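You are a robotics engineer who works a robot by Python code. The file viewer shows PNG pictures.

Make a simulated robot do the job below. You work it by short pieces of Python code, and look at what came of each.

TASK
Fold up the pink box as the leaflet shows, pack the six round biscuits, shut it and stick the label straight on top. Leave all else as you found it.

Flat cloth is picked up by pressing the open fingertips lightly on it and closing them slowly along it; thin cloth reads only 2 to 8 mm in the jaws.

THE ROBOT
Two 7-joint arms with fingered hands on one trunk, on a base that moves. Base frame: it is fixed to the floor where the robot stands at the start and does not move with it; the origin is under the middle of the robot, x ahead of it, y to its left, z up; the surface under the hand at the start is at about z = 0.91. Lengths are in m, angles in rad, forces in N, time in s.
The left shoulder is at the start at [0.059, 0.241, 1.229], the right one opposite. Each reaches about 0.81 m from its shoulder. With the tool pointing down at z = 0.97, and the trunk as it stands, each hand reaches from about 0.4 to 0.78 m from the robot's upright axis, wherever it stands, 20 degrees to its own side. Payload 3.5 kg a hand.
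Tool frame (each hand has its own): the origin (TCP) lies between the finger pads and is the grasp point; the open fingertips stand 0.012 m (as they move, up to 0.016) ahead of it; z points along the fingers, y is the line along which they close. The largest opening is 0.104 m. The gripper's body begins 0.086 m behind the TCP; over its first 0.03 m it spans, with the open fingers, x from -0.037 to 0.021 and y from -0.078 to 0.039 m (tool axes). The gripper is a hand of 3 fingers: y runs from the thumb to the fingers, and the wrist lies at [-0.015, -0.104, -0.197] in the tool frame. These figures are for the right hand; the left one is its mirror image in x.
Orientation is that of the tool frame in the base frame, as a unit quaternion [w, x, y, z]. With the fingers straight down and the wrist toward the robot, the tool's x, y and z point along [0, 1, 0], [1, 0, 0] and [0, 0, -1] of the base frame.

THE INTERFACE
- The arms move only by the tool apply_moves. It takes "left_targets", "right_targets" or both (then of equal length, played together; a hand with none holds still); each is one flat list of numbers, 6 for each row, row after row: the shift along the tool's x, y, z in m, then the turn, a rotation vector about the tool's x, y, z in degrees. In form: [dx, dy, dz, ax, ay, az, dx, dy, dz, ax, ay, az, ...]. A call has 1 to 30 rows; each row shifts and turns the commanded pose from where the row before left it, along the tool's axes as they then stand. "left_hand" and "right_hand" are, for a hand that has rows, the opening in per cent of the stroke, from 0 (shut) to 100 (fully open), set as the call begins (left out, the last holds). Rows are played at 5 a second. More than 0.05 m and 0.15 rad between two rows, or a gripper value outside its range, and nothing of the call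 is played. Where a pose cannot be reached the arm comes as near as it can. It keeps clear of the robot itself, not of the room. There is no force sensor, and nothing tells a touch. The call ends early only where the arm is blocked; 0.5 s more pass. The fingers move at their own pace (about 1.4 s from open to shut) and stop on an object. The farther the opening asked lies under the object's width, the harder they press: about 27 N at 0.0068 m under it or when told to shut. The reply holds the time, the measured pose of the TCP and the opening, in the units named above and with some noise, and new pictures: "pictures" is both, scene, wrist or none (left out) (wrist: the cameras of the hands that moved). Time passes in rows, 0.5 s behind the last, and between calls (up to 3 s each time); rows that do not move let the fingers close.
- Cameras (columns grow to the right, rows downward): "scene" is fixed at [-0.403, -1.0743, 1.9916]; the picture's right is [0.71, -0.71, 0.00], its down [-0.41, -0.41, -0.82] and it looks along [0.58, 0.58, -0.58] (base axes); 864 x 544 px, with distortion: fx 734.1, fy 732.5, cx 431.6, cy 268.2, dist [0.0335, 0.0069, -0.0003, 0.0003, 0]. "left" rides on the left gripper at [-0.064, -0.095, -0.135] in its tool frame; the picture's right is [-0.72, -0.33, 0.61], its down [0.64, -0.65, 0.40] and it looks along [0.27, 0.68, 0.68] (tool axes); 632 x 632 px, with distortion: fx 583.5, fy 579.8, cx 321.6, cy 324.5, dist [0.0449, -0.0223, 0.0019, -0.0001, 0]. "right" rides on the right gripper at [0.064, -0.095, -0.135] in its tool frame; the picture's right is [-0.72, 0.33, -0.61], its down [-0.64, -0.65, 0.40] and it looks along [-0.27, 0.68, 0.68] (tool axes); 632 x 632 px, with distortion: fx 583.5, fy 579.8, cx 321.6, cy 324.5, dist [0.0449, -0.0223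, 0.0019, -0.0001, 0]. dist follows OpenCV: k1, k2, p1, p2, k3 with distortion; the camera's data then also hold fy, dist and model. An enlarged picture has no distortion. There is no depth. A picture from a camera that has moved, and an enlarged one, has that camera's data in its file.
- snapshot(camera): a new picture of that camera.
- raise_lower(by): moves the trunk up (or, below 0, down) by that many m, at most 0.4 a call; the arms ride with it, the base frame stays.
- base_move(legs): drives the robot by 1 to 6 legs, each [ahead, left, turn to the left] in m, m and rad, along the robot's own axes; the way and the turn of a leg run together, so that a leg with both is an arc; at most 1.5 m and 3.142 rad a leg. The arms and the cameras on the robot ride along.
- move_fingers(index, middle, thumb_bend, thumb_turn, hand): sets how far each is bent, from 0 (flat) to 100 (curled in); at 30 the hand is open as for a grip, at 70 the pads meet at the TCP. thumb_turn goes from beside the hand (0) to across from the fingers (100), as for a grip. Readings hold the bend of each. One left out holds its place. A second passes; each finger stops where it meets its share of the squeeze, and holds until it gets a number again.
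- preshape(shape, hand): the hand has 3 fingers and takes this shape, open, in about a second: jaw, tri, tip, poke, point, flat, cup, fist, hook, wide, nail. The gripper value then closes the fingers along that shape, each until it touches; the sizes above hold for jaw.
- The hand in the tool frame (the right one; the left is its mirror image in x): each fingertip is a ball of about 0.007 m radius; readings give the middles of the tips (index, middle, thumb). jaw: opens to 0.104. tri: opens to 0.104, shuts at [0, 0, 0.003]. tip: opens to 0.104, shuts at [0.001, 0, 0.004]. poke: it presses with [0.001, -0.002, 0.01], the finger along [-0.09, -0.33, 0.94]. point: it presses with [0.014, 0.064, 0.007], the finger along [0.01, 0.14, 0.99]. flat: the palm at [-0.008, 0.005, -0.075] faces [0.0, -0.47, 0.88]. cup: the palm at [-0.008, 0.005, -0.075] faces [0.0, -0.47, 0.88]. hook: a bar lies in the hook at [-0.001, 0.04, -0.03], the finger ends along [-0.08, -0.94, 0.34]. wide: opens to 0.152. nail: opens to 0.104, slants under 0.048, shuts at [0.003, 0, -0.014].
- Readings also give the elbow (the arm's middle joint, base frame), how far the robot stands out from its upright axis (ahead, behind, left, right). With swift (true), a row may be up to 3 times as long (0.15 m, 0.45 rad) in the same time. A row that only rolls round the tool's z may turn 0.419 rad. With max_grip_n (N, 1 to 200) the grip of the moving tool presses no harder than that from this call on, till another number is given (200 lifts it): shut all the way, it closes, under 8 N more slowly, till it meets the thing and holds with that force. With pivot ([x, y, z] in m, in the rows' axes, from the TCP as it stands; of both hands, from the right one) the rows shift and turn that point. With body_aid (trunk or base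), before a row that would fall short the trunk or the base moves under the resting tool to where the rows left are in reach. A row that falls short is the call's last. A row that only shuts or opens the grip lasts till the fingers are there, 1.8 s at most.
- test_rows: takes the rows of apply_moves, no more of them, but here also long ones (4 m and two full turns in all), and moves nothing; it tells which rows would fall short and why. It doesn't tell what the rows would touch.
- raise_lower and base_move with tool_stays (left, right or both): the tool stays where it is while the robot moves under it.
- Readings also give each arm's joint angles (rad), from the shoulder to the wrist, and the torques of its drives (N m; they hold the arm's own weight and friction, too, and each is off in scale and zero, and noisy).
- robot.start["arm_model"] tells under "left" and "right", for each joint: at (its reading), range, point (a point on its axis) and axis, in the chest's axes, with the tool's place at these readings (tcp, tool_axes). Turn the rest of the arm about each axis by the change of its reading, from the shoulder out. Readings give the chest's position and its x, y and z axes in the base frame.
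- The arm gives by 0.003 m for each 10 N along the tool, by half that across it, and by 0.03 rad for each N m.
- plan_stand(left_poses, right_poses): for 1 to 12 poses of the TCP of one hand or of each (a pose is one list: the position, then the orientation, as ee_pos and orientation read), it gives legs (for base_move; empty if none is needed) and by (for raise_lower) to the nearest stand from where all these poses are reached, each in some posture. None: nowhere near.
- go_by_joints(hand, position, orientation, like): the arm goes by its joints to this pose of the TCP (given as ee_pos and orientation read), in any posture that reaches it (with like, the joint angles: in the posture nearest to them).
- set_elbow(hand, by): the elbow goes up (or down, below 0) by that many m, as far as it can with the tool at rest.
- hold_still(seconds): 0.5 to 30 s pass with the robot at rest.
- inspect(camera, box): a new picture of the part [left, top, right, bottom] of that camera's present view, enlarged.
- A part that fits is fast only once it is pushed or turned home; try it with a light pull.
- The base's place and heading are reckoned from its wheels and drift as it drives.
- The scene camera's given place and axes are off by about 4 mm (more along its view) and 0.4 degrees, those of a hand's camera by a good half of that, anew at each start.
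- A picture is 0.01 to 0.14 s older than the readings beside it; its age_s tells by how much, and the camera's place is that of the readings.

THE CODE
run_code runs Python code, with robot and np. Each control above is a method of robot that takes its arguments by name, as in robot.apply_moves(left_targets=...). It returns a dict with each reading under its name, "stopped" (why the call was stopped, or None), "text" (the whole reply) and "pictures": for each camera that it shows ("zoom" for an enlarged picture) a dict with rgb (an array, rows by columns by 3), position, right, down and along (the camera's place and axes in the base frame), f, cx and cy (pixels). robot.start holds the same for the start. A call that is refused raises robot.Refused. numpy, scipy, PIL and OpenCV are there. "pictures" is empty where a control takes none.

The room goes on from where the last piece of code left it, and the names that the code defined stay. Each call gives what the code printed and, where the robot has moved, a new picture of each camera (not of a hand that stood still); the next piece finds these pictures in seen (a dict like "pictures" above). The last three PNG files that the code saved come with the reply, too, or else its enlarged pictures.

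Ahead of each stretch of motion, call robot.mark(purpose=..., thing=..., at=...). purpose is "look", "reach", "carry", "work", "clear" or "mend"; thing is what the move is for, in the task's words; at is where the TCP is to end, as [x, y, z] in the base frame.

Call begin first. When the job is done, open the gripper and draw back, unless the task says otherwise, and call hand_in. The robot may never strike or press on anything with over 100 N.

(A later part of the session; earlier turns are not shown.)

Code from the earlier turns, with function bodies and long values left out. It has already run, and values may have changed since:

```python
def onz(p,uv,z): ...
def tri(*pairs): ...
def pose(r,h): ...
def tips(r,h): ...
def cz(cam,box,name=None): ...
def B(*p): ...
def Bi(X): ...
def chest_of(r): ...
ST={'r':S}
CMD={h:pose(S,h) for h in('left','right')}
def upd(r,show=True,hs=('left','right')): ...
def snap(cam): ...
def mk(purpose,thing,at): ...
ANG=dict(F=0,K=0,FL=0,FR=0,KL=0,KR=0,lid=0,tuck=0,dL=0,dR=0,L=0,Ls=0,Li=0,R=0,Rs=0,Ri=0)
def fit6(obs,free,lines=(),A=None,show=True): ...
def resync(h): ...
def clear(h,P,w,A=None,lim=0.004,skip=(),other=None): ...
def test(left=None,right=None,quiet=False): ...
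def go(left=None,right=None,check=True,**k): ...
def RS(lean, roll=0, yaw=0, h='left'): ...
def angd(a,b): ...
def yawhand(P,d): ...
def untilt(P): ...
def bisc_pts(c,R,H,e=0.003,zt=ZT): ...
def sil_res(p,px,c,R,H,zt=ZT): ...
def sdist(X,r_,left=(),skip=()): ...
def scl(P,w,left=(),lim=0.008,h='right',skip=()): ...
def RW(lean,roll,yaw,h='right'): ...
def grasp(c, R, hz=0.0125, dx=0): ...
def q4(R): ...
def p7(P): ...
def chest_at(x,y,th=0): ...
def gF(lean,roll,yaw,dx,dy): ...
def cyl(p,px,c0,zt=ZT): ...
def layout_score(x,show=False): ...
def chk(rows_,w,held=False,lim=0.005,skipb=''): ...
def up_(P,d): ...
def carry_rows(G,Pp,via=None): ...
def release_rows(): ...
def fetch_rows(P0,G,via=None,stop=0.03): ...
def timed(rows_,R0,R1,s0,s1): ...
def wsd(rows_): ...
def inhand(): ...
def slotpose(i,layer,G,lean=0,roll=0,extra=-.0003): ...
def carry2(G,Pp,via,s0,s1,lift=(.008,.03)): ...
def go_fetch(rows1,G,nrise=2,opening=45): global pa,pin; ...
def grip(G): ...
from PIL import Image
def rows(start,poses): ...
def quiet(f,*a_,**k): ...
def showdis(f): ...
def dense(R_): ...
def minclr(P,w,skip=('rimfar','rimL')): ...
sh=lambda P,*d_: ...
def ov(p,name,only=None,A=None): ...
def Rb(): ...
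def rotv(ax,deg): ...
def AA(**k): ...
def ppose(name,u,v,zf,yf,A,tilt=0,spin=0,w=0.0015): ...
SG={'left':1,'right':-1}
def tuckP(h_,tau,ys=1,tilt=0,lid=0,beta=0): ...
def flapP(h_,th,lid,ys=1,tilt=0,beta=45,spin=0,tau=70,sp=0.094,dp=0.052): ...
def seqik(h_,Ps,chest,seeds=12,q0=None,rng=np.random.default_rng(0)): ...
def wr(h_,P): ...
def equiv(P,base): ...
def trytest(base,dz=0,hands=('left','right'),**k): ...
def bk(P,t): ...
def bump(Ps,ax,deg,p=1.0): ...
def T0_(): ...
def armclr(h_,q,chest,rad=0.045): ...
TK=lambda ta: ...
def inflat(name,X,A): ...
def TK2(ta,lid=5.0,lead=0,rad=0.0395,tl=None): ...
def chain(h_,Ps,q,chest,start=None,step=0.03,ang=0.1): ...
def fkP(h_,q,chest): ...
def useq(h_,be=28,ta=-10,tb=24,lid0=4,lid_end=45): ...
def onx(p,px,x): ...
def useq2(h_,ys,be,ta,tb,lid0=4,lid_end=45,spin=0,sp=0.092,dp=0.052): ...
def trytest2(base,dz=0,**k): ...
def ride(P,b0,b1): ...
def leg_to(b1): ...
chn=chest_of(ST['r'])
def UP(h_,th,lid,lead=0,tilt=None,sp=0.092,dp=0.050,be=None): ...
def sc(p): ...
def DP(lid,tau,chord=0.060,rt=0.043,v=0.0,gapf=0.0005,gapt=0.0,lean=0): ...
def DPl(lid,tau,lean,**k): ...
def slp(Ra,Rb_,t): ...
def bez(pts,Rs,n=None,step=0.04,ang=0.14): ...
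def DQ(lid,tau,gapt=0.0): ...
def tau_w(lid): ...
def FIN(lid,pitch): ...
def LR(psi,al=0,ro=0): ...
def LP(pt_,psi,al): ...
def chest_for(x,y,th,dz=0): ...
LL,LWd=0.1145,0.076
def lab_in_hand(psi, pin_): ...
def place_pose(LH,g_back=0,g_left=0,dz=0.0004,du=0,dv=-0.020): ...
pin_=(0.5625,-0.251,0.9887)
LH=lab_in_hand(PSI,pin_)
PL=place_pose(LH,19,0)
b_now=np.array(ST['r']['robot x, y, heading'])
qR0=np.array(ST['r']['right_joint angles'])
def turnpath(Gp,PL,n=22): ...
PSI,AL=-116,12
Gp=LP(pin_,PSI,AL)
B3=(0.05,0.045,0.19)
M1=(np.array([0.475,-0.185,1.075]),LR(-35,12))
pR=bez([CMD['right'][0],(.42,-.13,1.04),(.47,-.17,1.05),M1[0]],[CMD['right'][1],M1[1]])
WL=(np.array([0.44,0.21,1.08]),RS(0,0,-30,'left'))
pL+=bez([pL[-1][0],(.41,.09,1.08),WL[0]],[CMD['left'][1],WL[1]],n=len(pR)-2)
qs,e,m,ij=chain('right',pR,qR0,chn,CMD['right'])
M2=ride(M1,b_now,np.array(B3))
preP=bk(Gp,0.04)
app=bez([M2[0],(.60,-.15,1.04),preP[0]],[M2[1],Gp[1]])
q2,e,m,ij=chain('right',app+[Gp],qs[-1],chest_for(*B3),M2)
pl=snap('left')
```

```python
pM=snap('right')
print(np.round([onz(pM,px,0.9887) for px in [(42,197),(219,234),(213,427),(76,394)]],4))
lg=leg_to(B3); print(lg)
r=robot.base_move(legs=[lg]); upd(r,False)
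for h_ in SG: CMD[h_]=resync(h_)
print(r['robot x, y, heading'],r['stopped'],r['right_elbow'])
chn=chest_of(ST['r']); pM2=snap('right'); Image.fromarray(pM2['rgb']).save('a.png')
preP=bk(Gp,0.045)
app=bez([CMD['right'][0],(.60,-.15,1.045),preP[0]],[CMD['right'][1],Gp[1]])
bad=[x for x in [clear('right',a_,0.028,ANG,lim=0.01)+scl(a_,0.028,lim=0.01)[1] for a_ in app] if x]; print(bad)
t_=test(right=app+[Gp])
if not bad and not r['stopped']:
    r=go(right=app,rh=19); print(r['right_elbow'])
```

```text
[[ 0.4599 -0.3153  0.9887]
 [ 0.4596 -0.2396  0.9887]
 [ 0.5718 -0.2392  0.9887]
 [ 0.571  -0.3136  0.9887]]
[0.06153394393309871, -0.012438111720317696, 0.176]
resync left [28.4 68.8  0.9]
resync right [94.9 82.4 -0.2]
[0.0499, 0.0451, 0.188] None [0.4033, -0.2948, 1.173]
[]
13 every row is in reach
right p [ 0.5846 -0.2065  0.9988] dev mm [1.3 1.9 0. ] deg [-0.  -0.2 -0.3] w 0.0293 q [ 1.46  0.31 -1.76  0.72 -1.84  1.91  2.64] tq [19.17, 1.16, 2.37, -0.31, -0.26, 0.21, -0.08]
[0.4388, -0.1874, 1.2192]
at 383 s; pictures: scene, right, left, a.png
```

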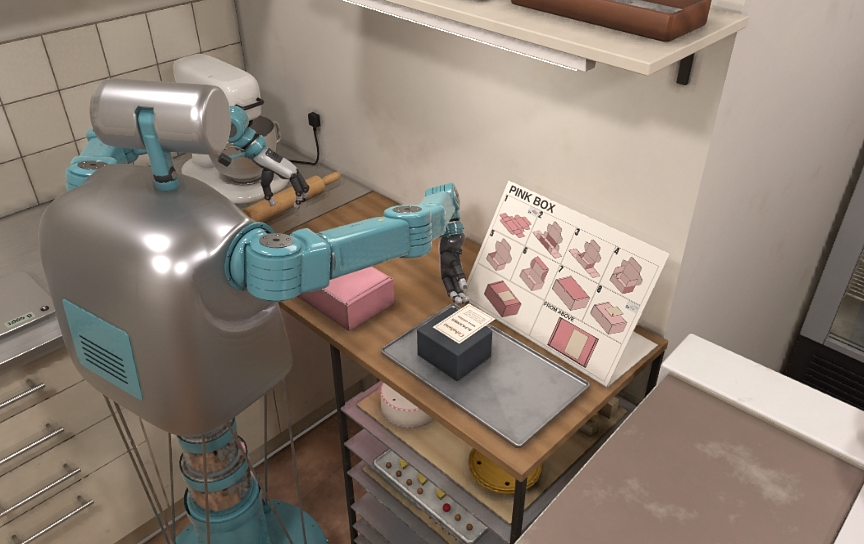

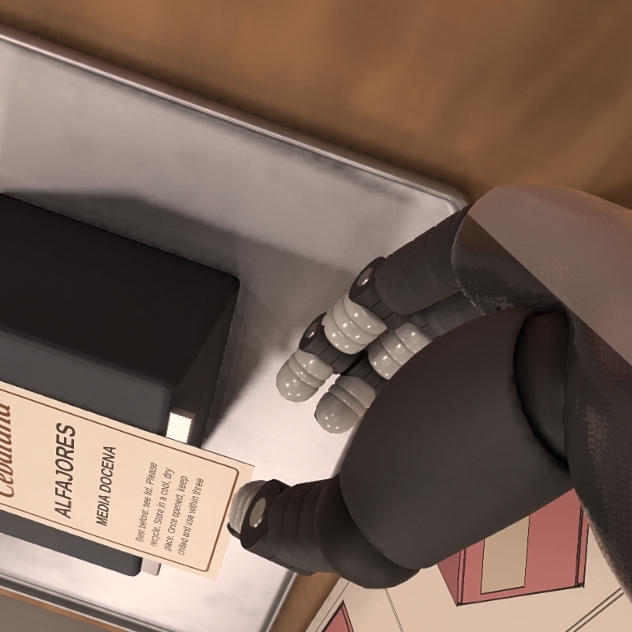

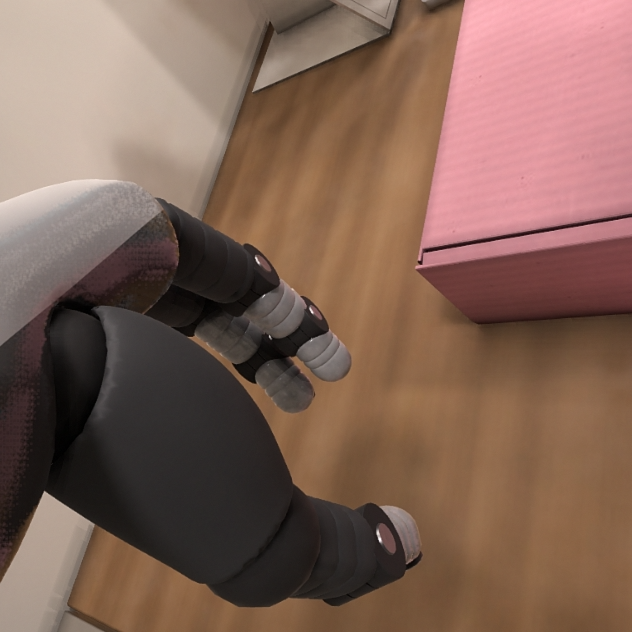

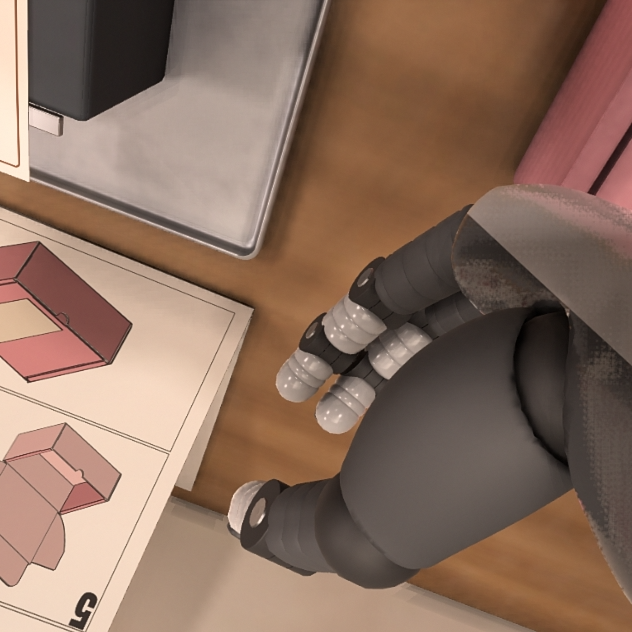

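```python
pP=snap('right'); zP=cz('right',[130,380,330,600],'a.png')
print('corner',tri((pP,(255,465)),(pM2,(30,181))),onz(pP,(255,465),0.9887),onz(pP,(216,579),0.9887))
print('plate end',tri((pP,(194,414)),(pM2,(59,135))),tri((pP,(171,409)),(pM2,(62,117))))
print('plate far edge',[np.round(onz(pP,px,0.9872),4) for px in [(194,414),(186,443),(160,563)]])
zs=cz('scene',[420,260,510,340],'b.png')
```

```text
corner (array([ 0.575 , -0.2384,  0.9889]), [0.0001, 0.0001]) [ 0.575  -0.2388  0.9887] [ 0.5753 -0.3148  0.9887]
plate end (array([ 0.5507, -0.2272,  0.9874]), [0.0006, 0.0006]) (array([ 0.543 , -0.2262,  0.9886]), [0.0001, 0.0001])
plate far edge [array([ 0.5505, -0.2265,  0.9872]), array([ 0.55  , -0.2417,  0.9872]), array([ 0.5508, -0.32  ,  0.9872])]
at 383 s; pictures: a.png, b.png
```

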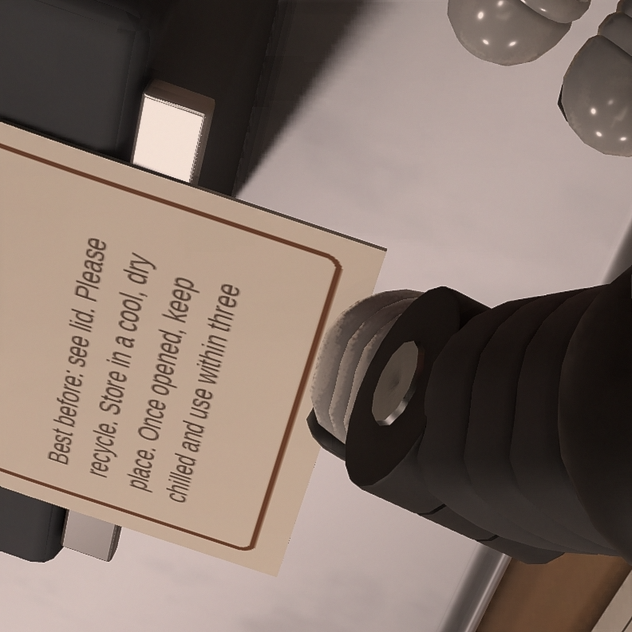

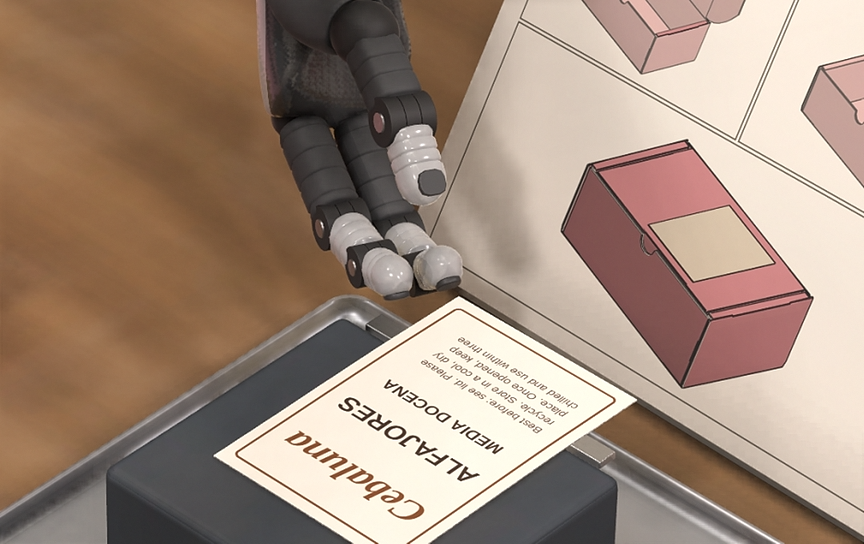

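```python
LABC=np.array([0.5752-LL/2,-0.2386-LWd/2,0.9888]); pin_=np.array([0.5622,-0.2525,0.9888])
R_=LR(PSI,AL); Gp=(pin_-R_@np.array([0,-0.0012,.0035]),R_)
mk('reach','label',Gp[0])
r=go(right=[bk(Gp,.024),bk(Gp,.008),Gp],rh=19)
print([np.round(X_,4) for X_ in tips(ST['r'],'right')])
pp=pose(ST['r'],'right'); print('shut would be',[np.round(pp[0]+pp[1]@np.array(t),4) for t in [(.006,.005,.004),(-.0105,.005,.004),(0,-.008,.003)]])
pP2=snap('right'); zs=cz('scene',[430,275,510,340],'b.png')
```

```text
right p [ 0.5644 -0.2503  0.988 ] dev mm [ 0.6 -1.1 -0.4] deg [-0.  -0.2 -0.2] w 0.0293 q [ 1.45  0.49 -1.76  0.97 -1.85  1.9   2.72] tq [18.2, 1.12, 2.83, -0.36, -0.14, 0.24, -0.08]
[array([ 0.5596, -0.2472,  0.9662]), array([ 0.5746, -0.2551,  0.9659]), array([ 0.5607, -0.2569,  1.0095])]
shut would be [array([ 0.5578, -0.2502,  0.9823]), array([ 0.5726, -0.2575,  0.9823]), array([ 0.5623, -0.2544,  0.9952])]
at 384 s; pictures: scene, right, b.png
```

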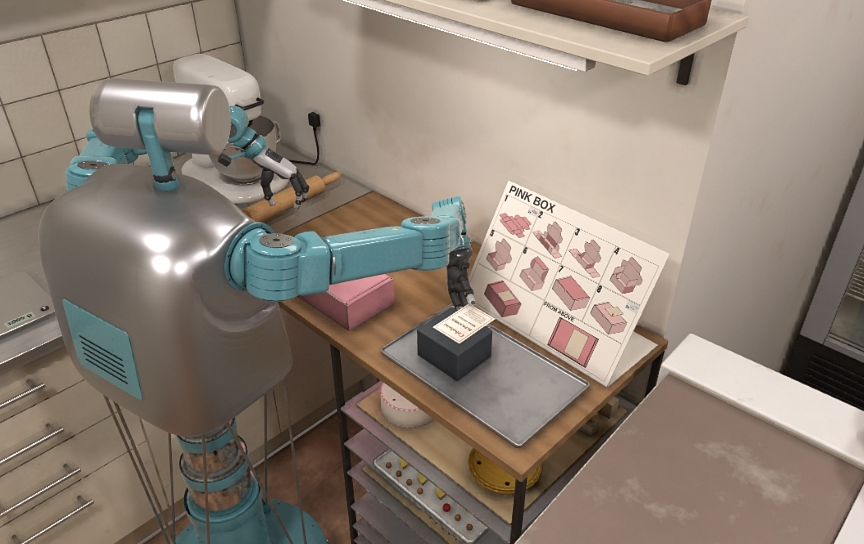

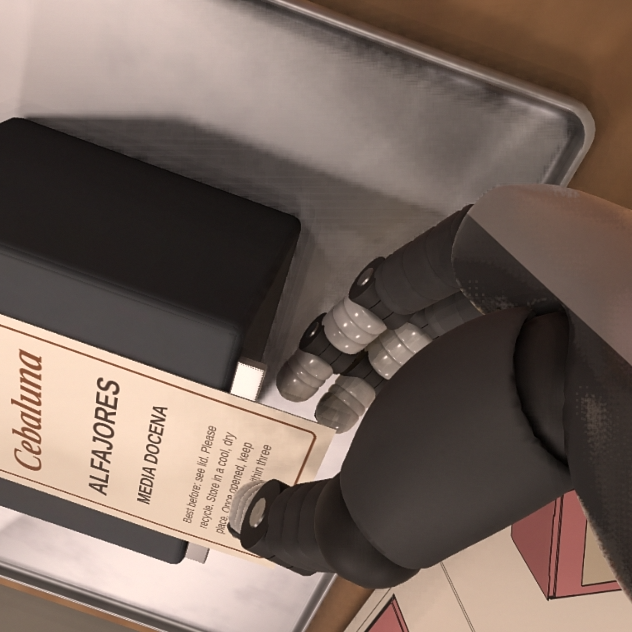

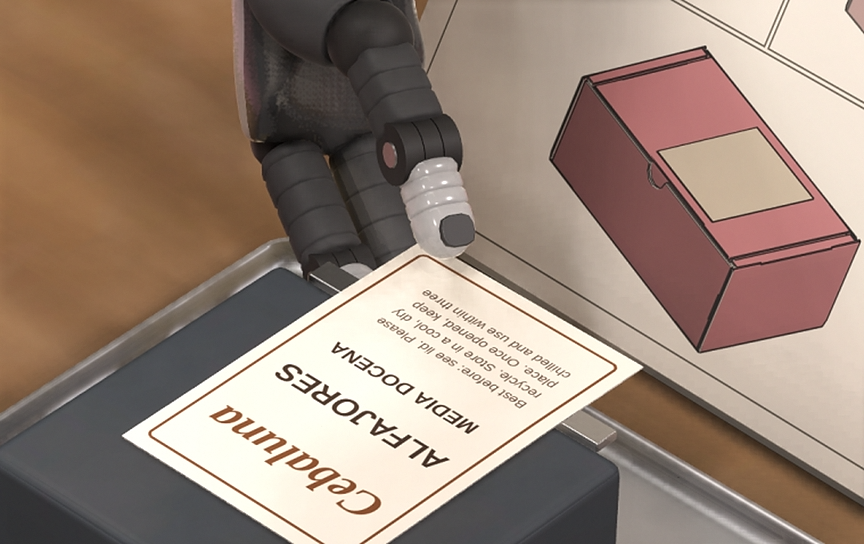

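```python
r=go(right=[Gp],rh=0,max_grip_n=12)
print(r['right_fingertips'],[np.round(X_,4) for X_ in tips(ST['r'],'right')])
zs=cz('scene',[410,275,510,385],'b.png')
```

```text
right p [ 0.5644 -0.2499  0.9881] dev mm [ 0.6 -0.7 -0.3] deg [-0.1 -0.2 -0.1] w 0.0002 q [ 1.45  0.49 -1.76  0.97 -1.85  1.9   2.71] tq [18.2, 1.67, 2.83, 0.06, -0.18, 0.18, -0.08]
[[0.006, 0.0018, 0.0038], [-0.0106, 0.0028, 0.0033], [-0.0002, -0.0092, 0.0032]] [array([ 0.5575, -0.2503,  0.9855]), array([ 0.5728, -0.257 ,  0.9847]), array([ 0.5623, -0.2545,  0.9964])]
at 386 s; pictures: scene, right, b.png
```

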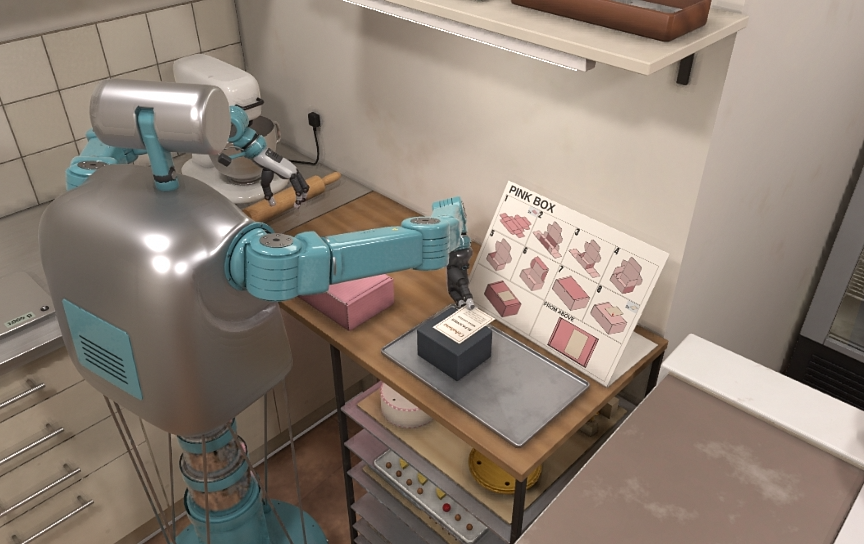

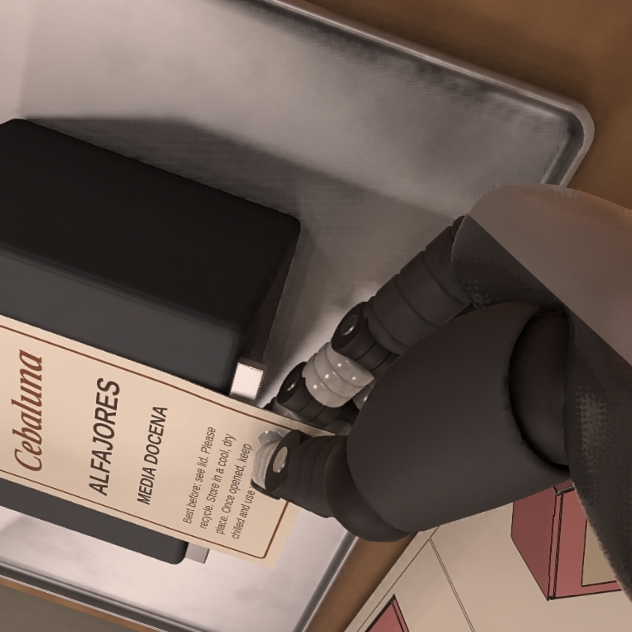

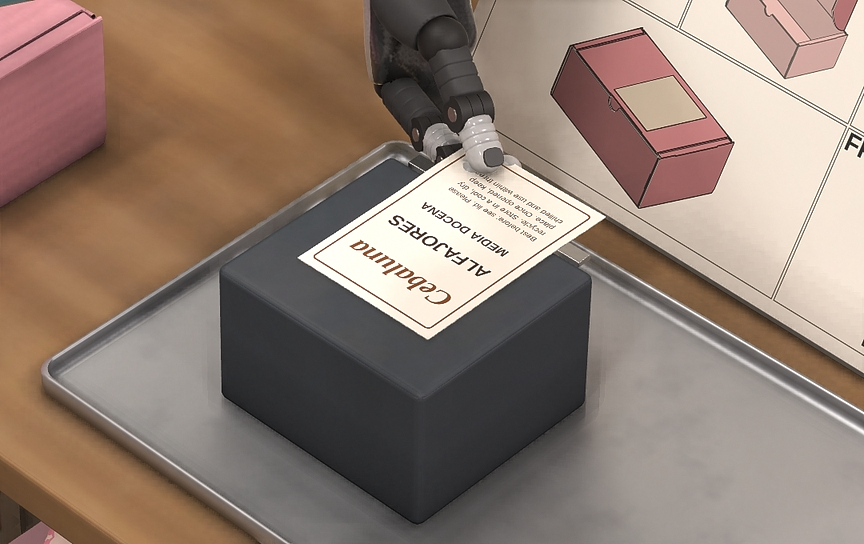

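```python
mk('carry','label',PL[0])
r=go(right=[sh(Gp,.002,0,.0008),sh(Gp,.005,0,.002),sh(Gp,.008,0,.003)],rh=0,max_grip_n=12)
print(r['right_fingertips'],[np.round(X_,4) for X_ in tips(ST['r'],'right')])
zs=cz('scene',[410,275,510,385],'b.png')
```

```text
right p [ 0.5721 -0.2486  0.9923] dev mm [0.3 0.6 0.9] deg [-0.3 -0.1 -0.1] w 0.0002 q [ 1.46  0.47 -1.76  0.91 -1.86  1.89  2.68] tq [19.02, 1.23, 2.79, -0.32, -0.12, 0.32, -0.06]
[[0.006, -0.0002, 0.0025], [-0.0097, 0.0024, 0.0043], [0.0006, -0.0093, 0.002]] [array([ 0.5656, -0.2482,  0.992 ]), array([ 0.5792, -0.2562,  0.9891]), array([ 0.5698, -0.2518,  1.001 ])]
at 388 s; pictures: scene, right, b.png
```

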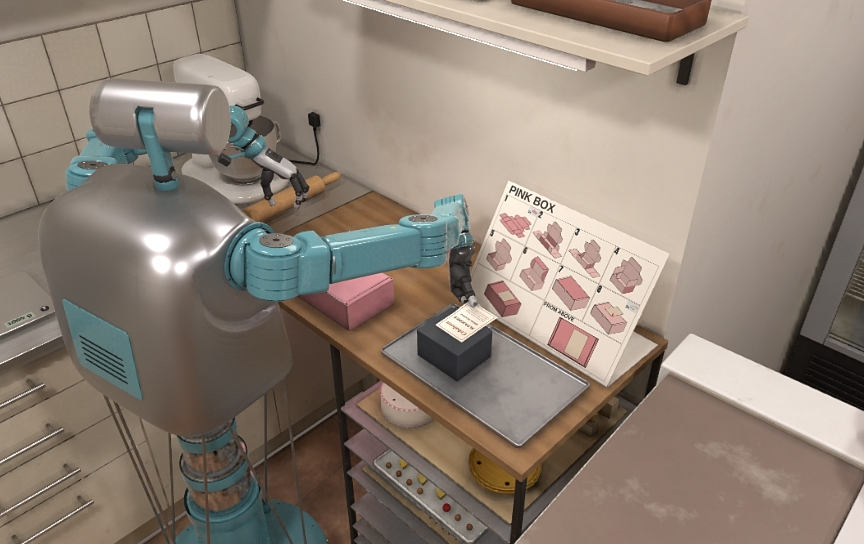

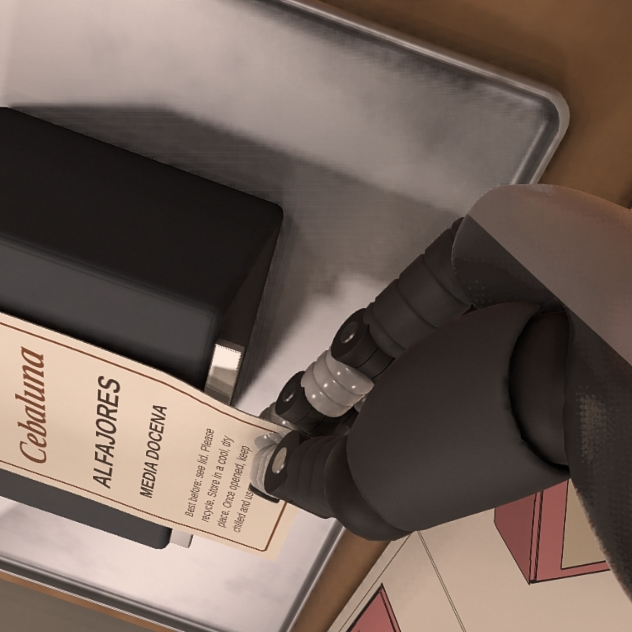

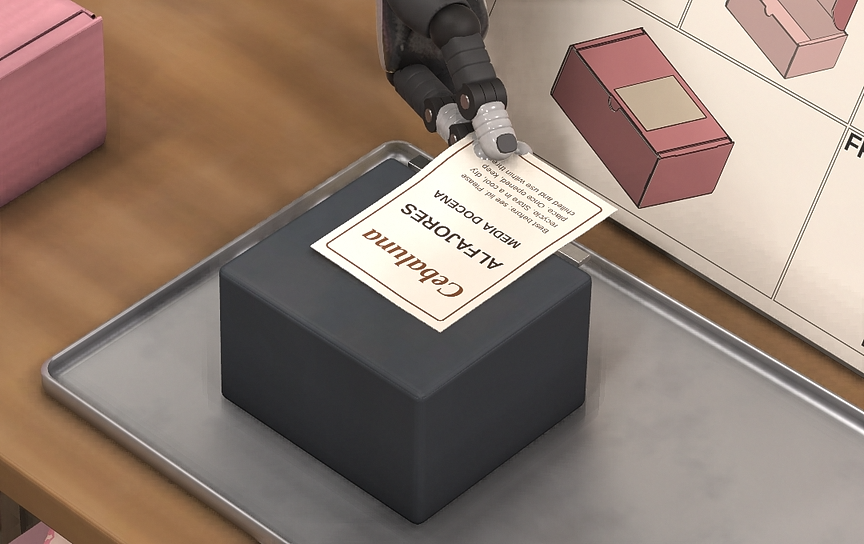

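```python
z_a=cz('right',[200,380,340,540],'a.png')
UPs=[sh(Gp,.012,0,.009),sh(Gp,.016,.001,.022),sh(Gp,.019,.003,.04),sh(Gp,.02,.006,.06)]
print([scl(P_,0.0,lim=0.03,skip=('label','disp','plate'))[1] for P_ in UPs])
r=go(right=UPs,rh=0,max_grip_n=9)
print(r['right_fingertips'])
pH=snap('right'); zs=cz('scene',[410,245,510,355],'b.png')
```

```text
['', '', '', '']
right p [ 0.5841 -0.243   1.0468] dev mm [ 0.3  0.2 -1.6] deg [-0.2 -0.2 -0.2] w 0.0002 q [ 1.58  0.46 -1.79  0.91 -1.8   1.97  2.64] tq [18.58, -0.01, 2.88, -0.76, -0.21, 0.34, -0.17]
[[0.0062, 0.0032, 0.0041], [-0.011, 0.0035, 0.0039], [-0.0007, -0.0078, 0.0027]]
at 389 s; pictures: scene, right, a.png, b.png
```

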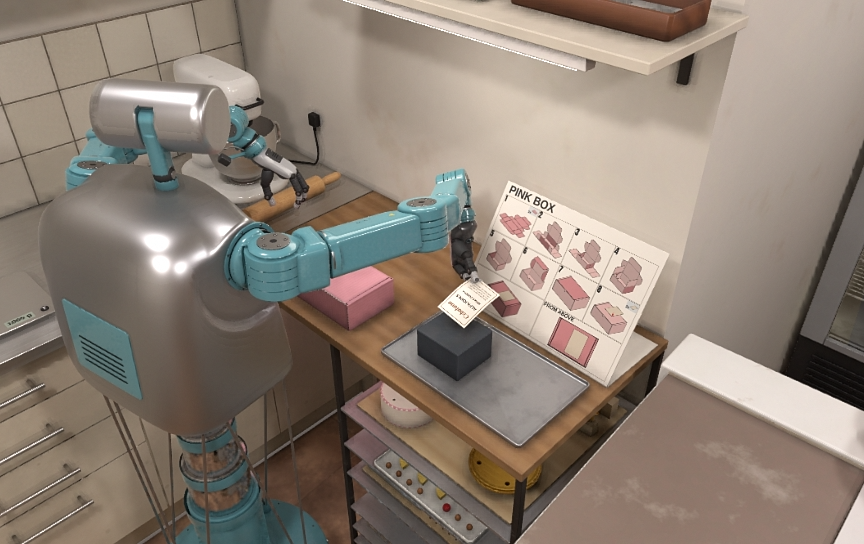

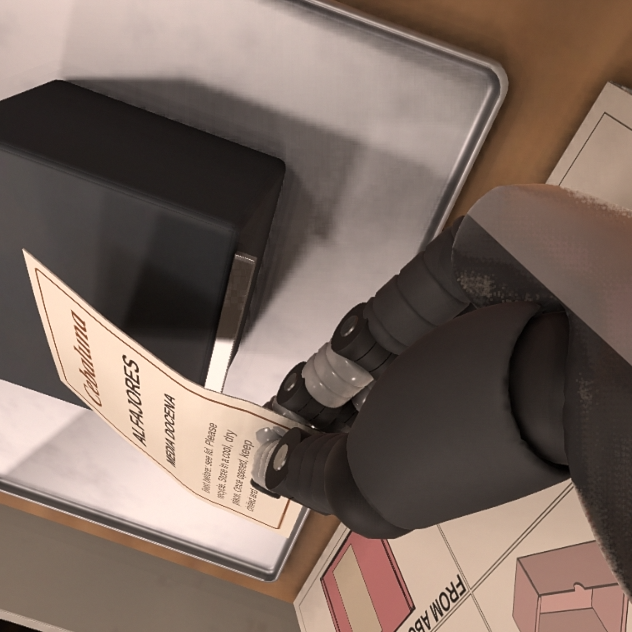

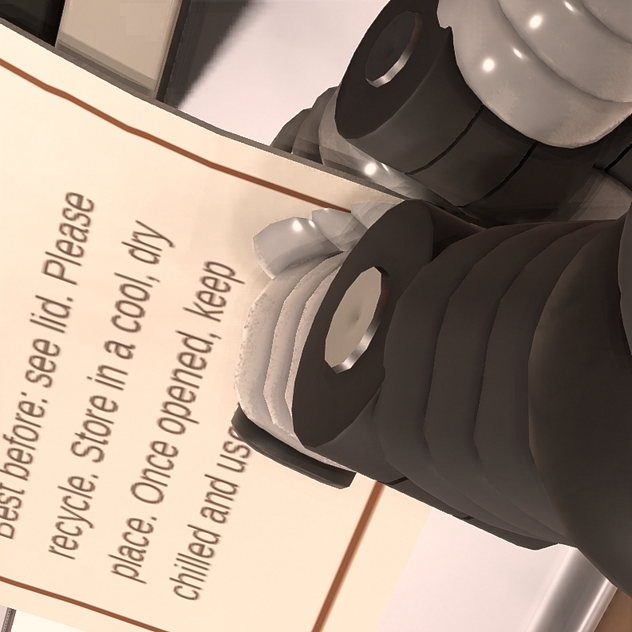

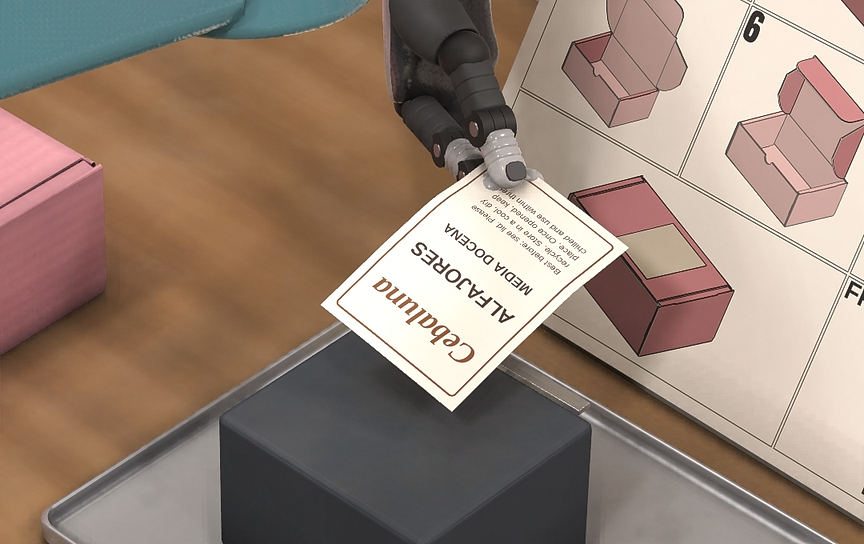

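```python
SCO=np.array([0.0012,-0.001,0]); S_=sc(zs)
zH=cz('right',[0,230,320,560],'a.png')
pp=pose(ST['r'],'right')
Cn={}
for nm_,a_,b_ in [('freeNear',(23,249),(321,303)),('freeFar',(63,383),(451,411)),('heldFar',(290,536),(629,247))]:
    X_,e_=tri((pH,a_),(S_,b_)); Cn[nm_]=X_; print(nm_,np.round(X_,4),e_,'tool',np.round(pp[1].T@(X_-pp[0]),4))
e1=Cn['freeFar']-Cn['freeNear']; print('free edge',e1,np.linalg.norm(e1),'far side',Cn['freeFar']-Cn['heldFar'],np.linalg.norm(Cn['freeFar']-Cn['heldFar']))
```

```text
freeNear [ 0.4848 -0.2286  1.0261] [0.0007, 0.0007] tool [0.0956 0.0135 0.0344]
freeFar [ 0.4879 -0.3023  1.0071] [0.0, 0.0] tool [0.0603 0.0189 0.1017]
heldFar [ 0.5948 -0.3072  1.0371] [0.001, 0.001] tool [-0.0379 -0.0012  0.0539]
free edge [ 0.0032 -0.0738 -0.019 ] 0.07622665384515243 far side [-0.1068  0.0049 -0.0299] 0.11104849072973527
at 389 s; pictures: a.png
```

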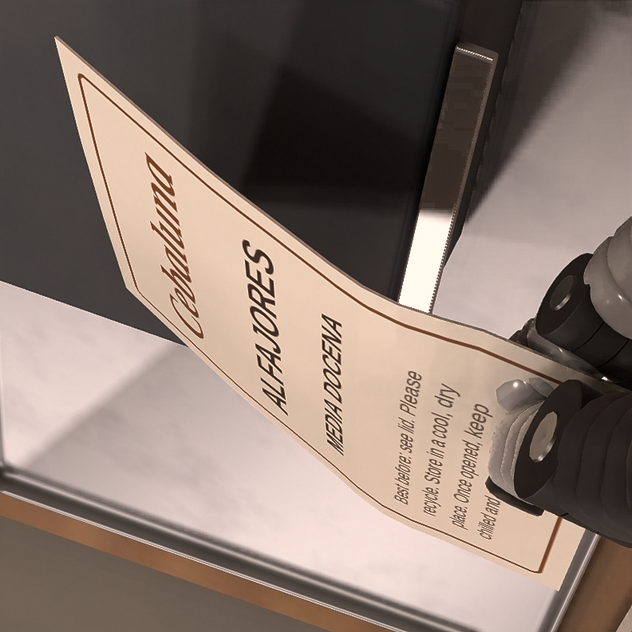

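```python
def nrm_(v): v=np.array(v,float); return v/np.linalg.norm(v)
tl_=lambda X_: pp[1].T@(X_-pp[0])
EW=nrm_(tl_(Cn['freeFar'])-tl_(Cn['freeNear'])); FM=(tl_(Cn['freeFar'])+tl_(Cn['freeNear']))/2
def PLc(g,hgt,EW,FM,du=0.0,dv=-0.020):
    el=nrm_(np.cross([0,1.,0],EW)); el*=np.sign(el@FM); en=np.cross(el,EW)
    Rl=Rb()@rotv((0,1,0),g); R_=Rl@np.c_[el,EW,en].T
    return (B(du+LL/2,dv,0.0765+hgt)-R_@FM,R_)
SK=('tuck','dL','dR','FL','FR','Ri','Li','KL','KR','base')
for g in (10,13,16):
    P_=PLc(g,0,EW,FM); print(g,np.round(P_[0],3),np.round(P_[1][:,2],2),np.round(wr('right',P_),2),clear('right',P_,0.0,ANG,lim=0.012,skip=SK))
B4=(-0.035,0.03,0.13); b_now=np.array(ST['r']['robot x, y, heading'])
HV=PLc(14,0.035,EW,FM); HVb=ride(HV,np.array(B4),b_now); print(HV[0],HVb[0])
P0=CMD['right']; dpsi=np.degrees(np.arctan2(HVb[1][1,2],HVb[1][0,2]))-PSI; print(dpsi)
TP=[]; n=25
for i in range(1,n+1):
    t=i/n; p_=(1-t)**3*P0[0]+3*t*(1-t)**2*np.array([.59,-.2,1.09])+3*t*t*(1-t)*np.array([.60,-.02,1.085])+t**3*HVb[0]
    TP.append((p_,rotv((0,0,1),dpsi*t)@slp(P0[1],rotv((0,0,1),-dpsi)@HVb[1],t)))
LC=[tl_(X_) for X_ in Cn.values()]
for P_ in TP[::3]:
    X_=np.array([P_[0]+P_[1]@c for c in LC]); o_=sdist(X_,np.zeros(3),skip=('label',))
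    print(np.round(P_[0],3),'label low %.3f'%X_[:,2].min(),{k:round(v.min()*1000) for k,v in o_.items() if v.min()<0.04},clear('right',P_,0,ANG,lim=0.025,skip=SK,other=('left',CMD['left'],.045)),scl(P_,0,lim=.025,skip=('label',))[1])
qs,e,m,ij=chain('right',TP,ST['r']['right_joint angles'],chn,P0); print(e,m,ij); print(np.round(qs[::5],1),np.round(qs[-1],2))
test(right=TP)
q2,e,m,ij=chain('right',[PLc(14,0,EW,FM)],qs[-1],chest_for(*B4),HV); print(e,m,np.round(q2[-1],2))
```

```text
10 [0.412 0.012 1.018] [ 0.46  0.89 -0.02] [ 0.33 -0.16  1.13] F/mPIP -4; lid/iPIP -4; R/iMCP -4; Rs/iPIP -5
13 [0.413 0.012 1.023] [ 0.46  0.89 -0.04] [ 0.33 -0.16  1.14] F/mPIP 1; lid/iPIP 2; R/iMCP 2; Rs/iPIP 1
16 [0.416 0.012 1.028] [ 0.45  0.89 -0.07] [ 0.34 -0.16  1.15] F/mPIP 7; lid/iPIP 8; R/iMCP 8; Rs/iPIP 7
[0.4141 0.0119 1.0596] [0.4995 0.053  1.0596]
182.2545599502024
[ 0.585 -0.237  1.053] label low 1.014 {'disp': 27}  
[ 0.587 -0.213  1.065] label low 1.025 {'disp': 38, 'plate': 39}  
[ 0.587 -0.18   1.073] label low 1.033 {}  
[ 0.586 -0.141  1.078] label low 1.038 {}  
[ 0.58  -0.099  1.079] label low 1.040 {}  
[ 0.57  -0.056  1.078] label low 1.039 {}  
[ 0.554 -0.015  1.074] label low 1.035 {}  
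[0.531 0.023 1.068] label low 1.029 {}  
[0.5   0.053 1.06 ] label low 1.021 {}  
2.0836367071052596e-12 0.040761411868052155 (np.int64(0), np.int64(5))
[[ 1.6  0.5 -1.8  1.1 -1.8  2.   2.6]
 [ 1.7  0.6 -1.9  1.6 -2.   1.9  2.5]
 [ 1.8  0.6 -2.   2.1 -2.3  1.7  2.4]
 [ 1.8  0.7 -2.1  2.3 -2.6  1.4  2.1]
 [ 1.9  0.9 -2.2  2.4 -2.8  0.8  1.7]] [ 2.01  0.84 -2.42  2.2  -2.68  0.14  1.38]
25 every row is in reach
1.8970510035447532e-13 0.10171324332604748 [ 1.83  0.85 -2.33  2.15 -2.76  0.16  1.35]
at 389 s; pictures: scene
```

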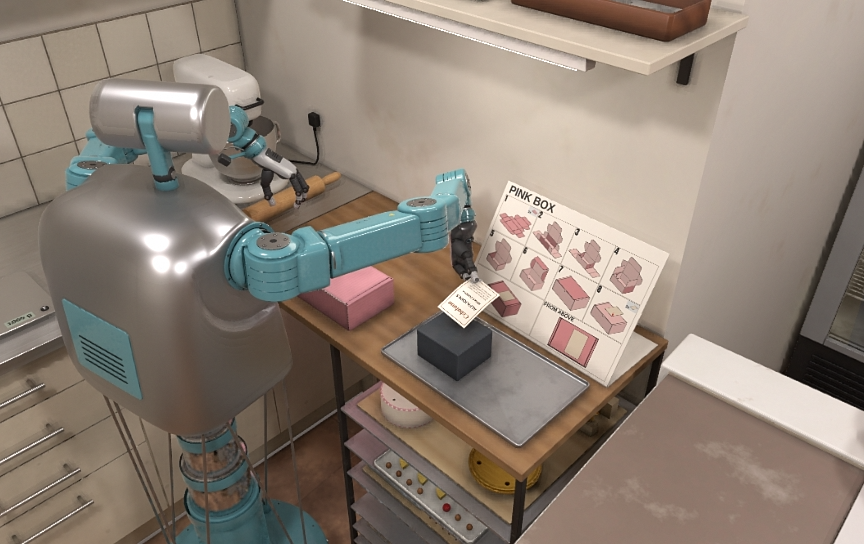

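```python
HV=PLc(16,0.035,EW,FM); HVb=ride(HV,np.array(B4),b_now); TP=[]
for i in range(1,n+1):
    t=i/n; p_=(1-t)**3*P0[0]+3*t*(1-t)**2*np.array([.59,-.2,1.09])+3*t*t*(1-t)*np.array([.60,-.02,1.085])+t**3*HVb[0]
    TP.append((p_,rotv((0,0,1),dpsi*t)@slp(P0[1],rotv((0,0,1),-dpsi)@HVb[1],t)))
mk('carry','label',PLc(16,0,EW,FM)[0])
r=go(right=TP,rh=0,max_grip_n=9)
print(r['right_fingertips'])
pH2=snap('right'); Image.fromarray(pH2['rgb']).save('a.png')
r=robot.base_move(legs=[leg_to(B4)]); upd(r,False)
for h_ in SG: CMD[h_]=resync(h_)
chn=chest_of(ST['r']); print(r['robot x, y, heading'],r['stopped'],CMD['right'][0],HV[0],CMD['left'][0])
zs=cz('scene',[280,215,420,335],'b.png')
```

```text
right p [0.501  0.0529 1.063 ] dev mm [ 0.1 -0.2  0.1] deg [-0.  -0.1 -0.3] w 0.0002 q [ 1.94  0.9  -2.3   2.19 -2.07  0.19  0.76] tq [13.35, -1.06, 4.07, 0.52, 0.01, -0.5, -0.13]
[[0.0071, 0.0036, 0.0037], [-0.011, 0.0035, 0.0039], [-0.0007, -0.0078, 0.0027]]
resync left [-71.  -40.2  -0. ]
resync right [-83.9 -41.5  -0.3]
[-0.0343, 0.0269, 0.127] None [0.417  0.0116 1.0626] [0.4155 0.0119 1.0629] [0.3974 0.2386 1.0809]
at 396 s; pictures: scene, right, left, a.png, b.png
```

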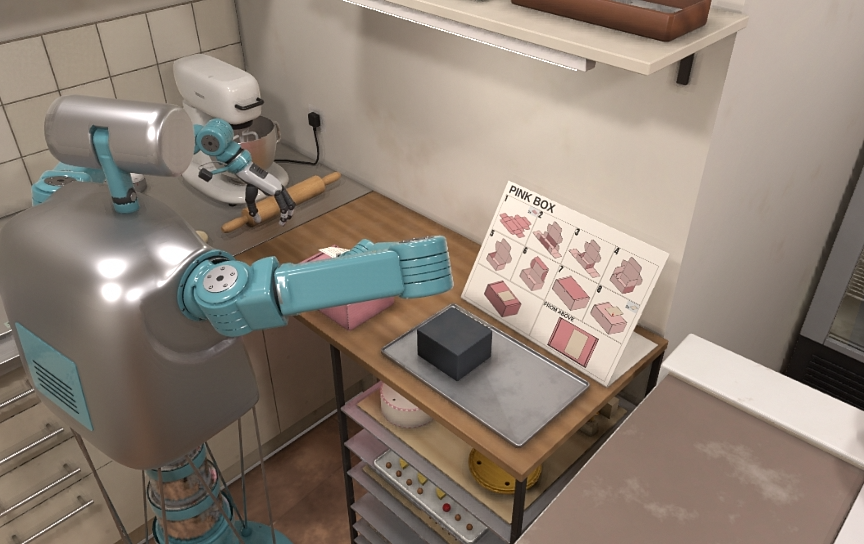

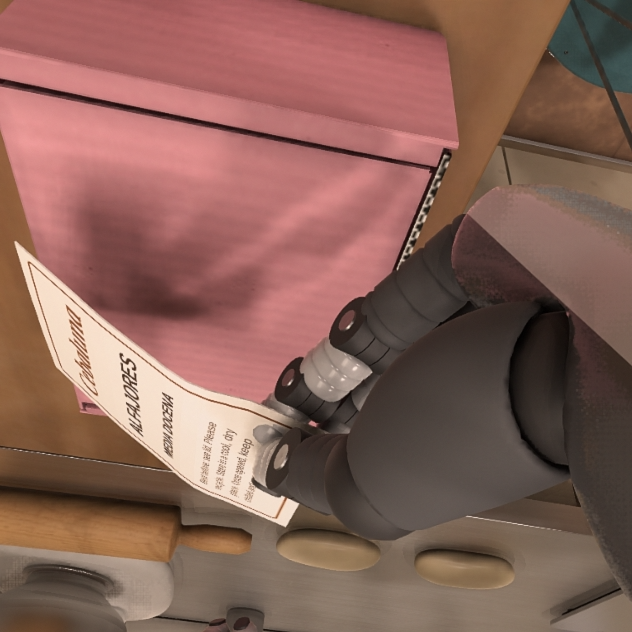

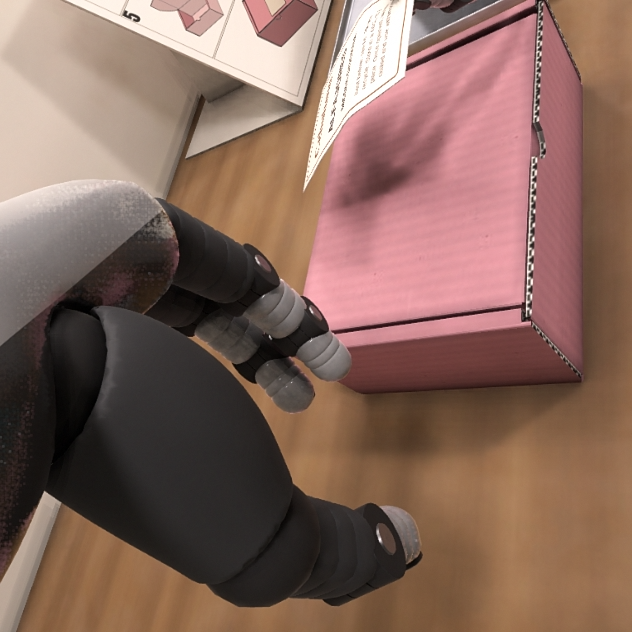

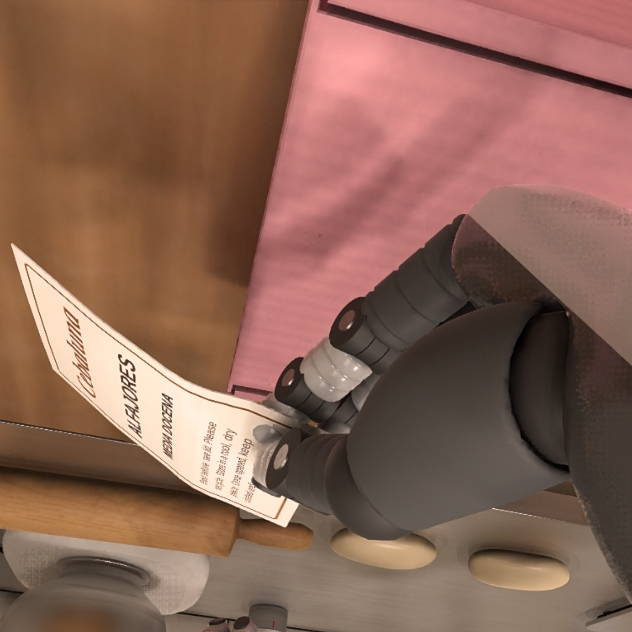

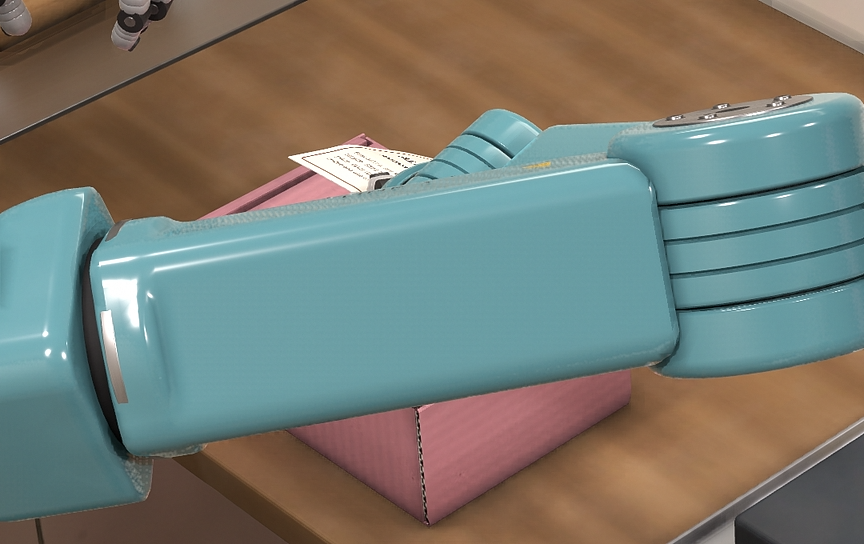

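```python
pl=snap('left'); pr=snap('right')
zl=cz('left',[270,0,450,210],'a.png'); zr=cz('right',[0,220,320,540],'b.png'); zl2=cz('left',[480,0,632,400],'c.png')
```

```text
at 396 s; pictures: a.png, b.png, c.png
```

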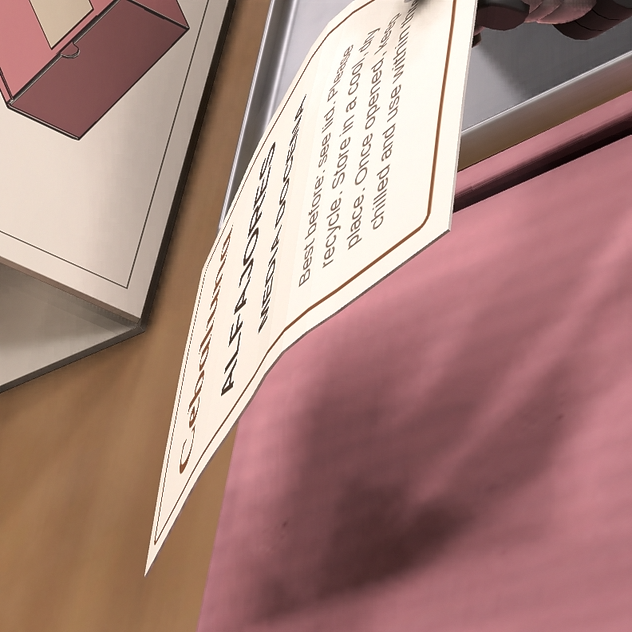

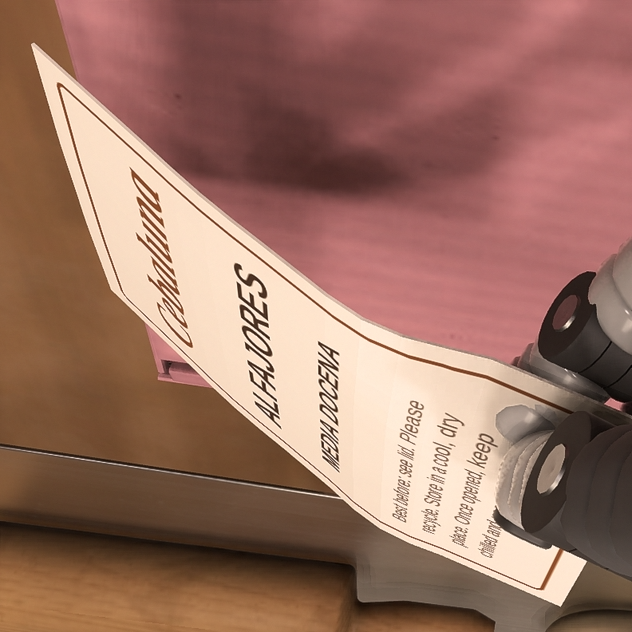

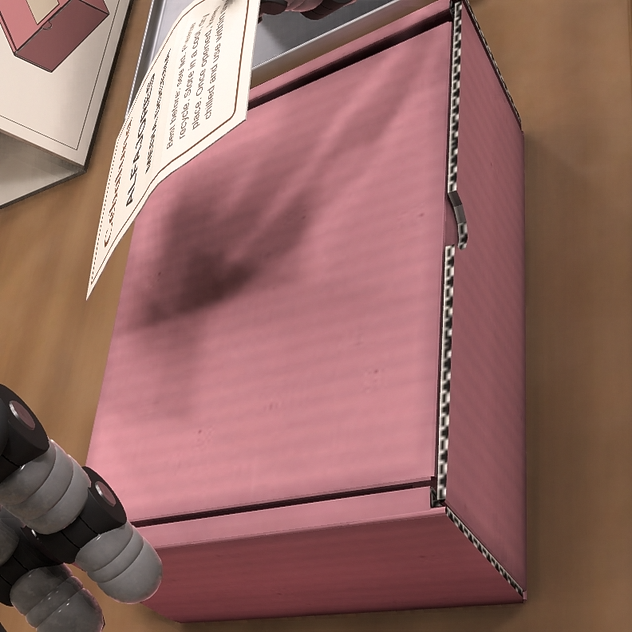

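```python
Cn={}
for nm_,a_,b_ in [('freeL',(145,576),(111,287)),('freeR',(204,268),(33,43)),('heldL',(449,229),(561,607))]:
    X_,e_=tri((zl,a_),(zr,b_)); Cn[nm_]=X_; print(nm_,np.round(X_,4),e_)
print('lid FR',tri((pr,(432,168)),(zl2,(450,21))))
obs=[(zl2,'L',(-.0703,.175,0),(446,512)),(zl2,'L',(-.0703,.1025,0),(526,601)),(zl2,'L',(.0703,.1025,0),(183,622)),(zl2,'F',(-.1415,-.1,.0015),(457,3)),
     (pr,'R',(-.0703,-.175,0),(458,147)),(pr,'R',(-.0703,-.1025,0),(445,35)),(pr,'F',(-.1415,-.1,.0015),(447,150)),(zr,'L',(.0703,.175,0),(158,380))]
lines=[(pr,'lid',(.15,-.092,0),(.27,-.092,0),(10,87)),(pr,'lid',(.15,-.092,0),(.27,-.092,0),(420,166)),(zl2,'lid',(.15,.092,0),(.27,.092,0),(140,521)),(zl2,'lid',(.15,.092,0),(.27,.092,0),(425,479)),
       (zl2,'F',(-.1415,-.09,.0015),(-.1415,.09,.0015),(449,260)),(zl2,'F',(-.1415,-.09,.0015),(-.1415,.09,.0015),(443,480))]
A2=fit6(obs,['x','y','z','yaw','F'],lines)
for k,X_ in Cn.items(): print(k,np.round(Bi(X_),4))
e1=Bi(Cn['freeL'])-Bi(Cn['freeR']); e2=Bi(Cn['freeL'])-Bi(Cn['heldL'])
print('free edge',np.round(e1,4),np.linalg.norm(e1),'yaw %.1f roll %.1f'%(np.degrees(np.arctan2(-e1[0],e1[1])),np.degrees(np.arctan2(e1[2],e1[1]))),'side',np.round(e2,4),'yaw %.1f'%np.degrees(np.arctan2(e2[1],e2[0])))
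ov(pr,'a.png',only=['lid','R','L','F'],A=A2); ov(zl2,'b.png',only=['lid','R','L','F'],A=A2)
```

```text
freeL [0.5109 0.0686 1.0148] [0.0005, 0.0005]
freeR [ 0.509  -0.0072  1.02  ] [0.0007, 0.0007]
heldL [0.4099 0.0744 1.065 ] [0.0006, 0.0006]
lid FR (array([ 0.3879, -0.0378,  0.9835]), [0.0008, 0.0008])
c [0.4527 0.0568 0.9095] yaw 0.88 {'pit': 0.0, 'rol': 0.0} {'F': 89.6} res mm [0.2 0.3 1.6 1.  1.2 0.5 1.5 2.8 0.8 1.7 0.8 1.1 0.2 0.2]
freeL [0.0583 0.0109 0.1053]
freeR [ 0.0553 -0.0649  0.1105]
heldL [-0.0426  0.0182  0.1554]
free edge [ 0.0031  0.0758 -0.0053] 0.07603475193170531 yaw -2.3 roll -4.0 side [ 0.1009 -0.0073 -0.0502] yaw -4.2
at 396 s; pictures: a.png, b.png
```

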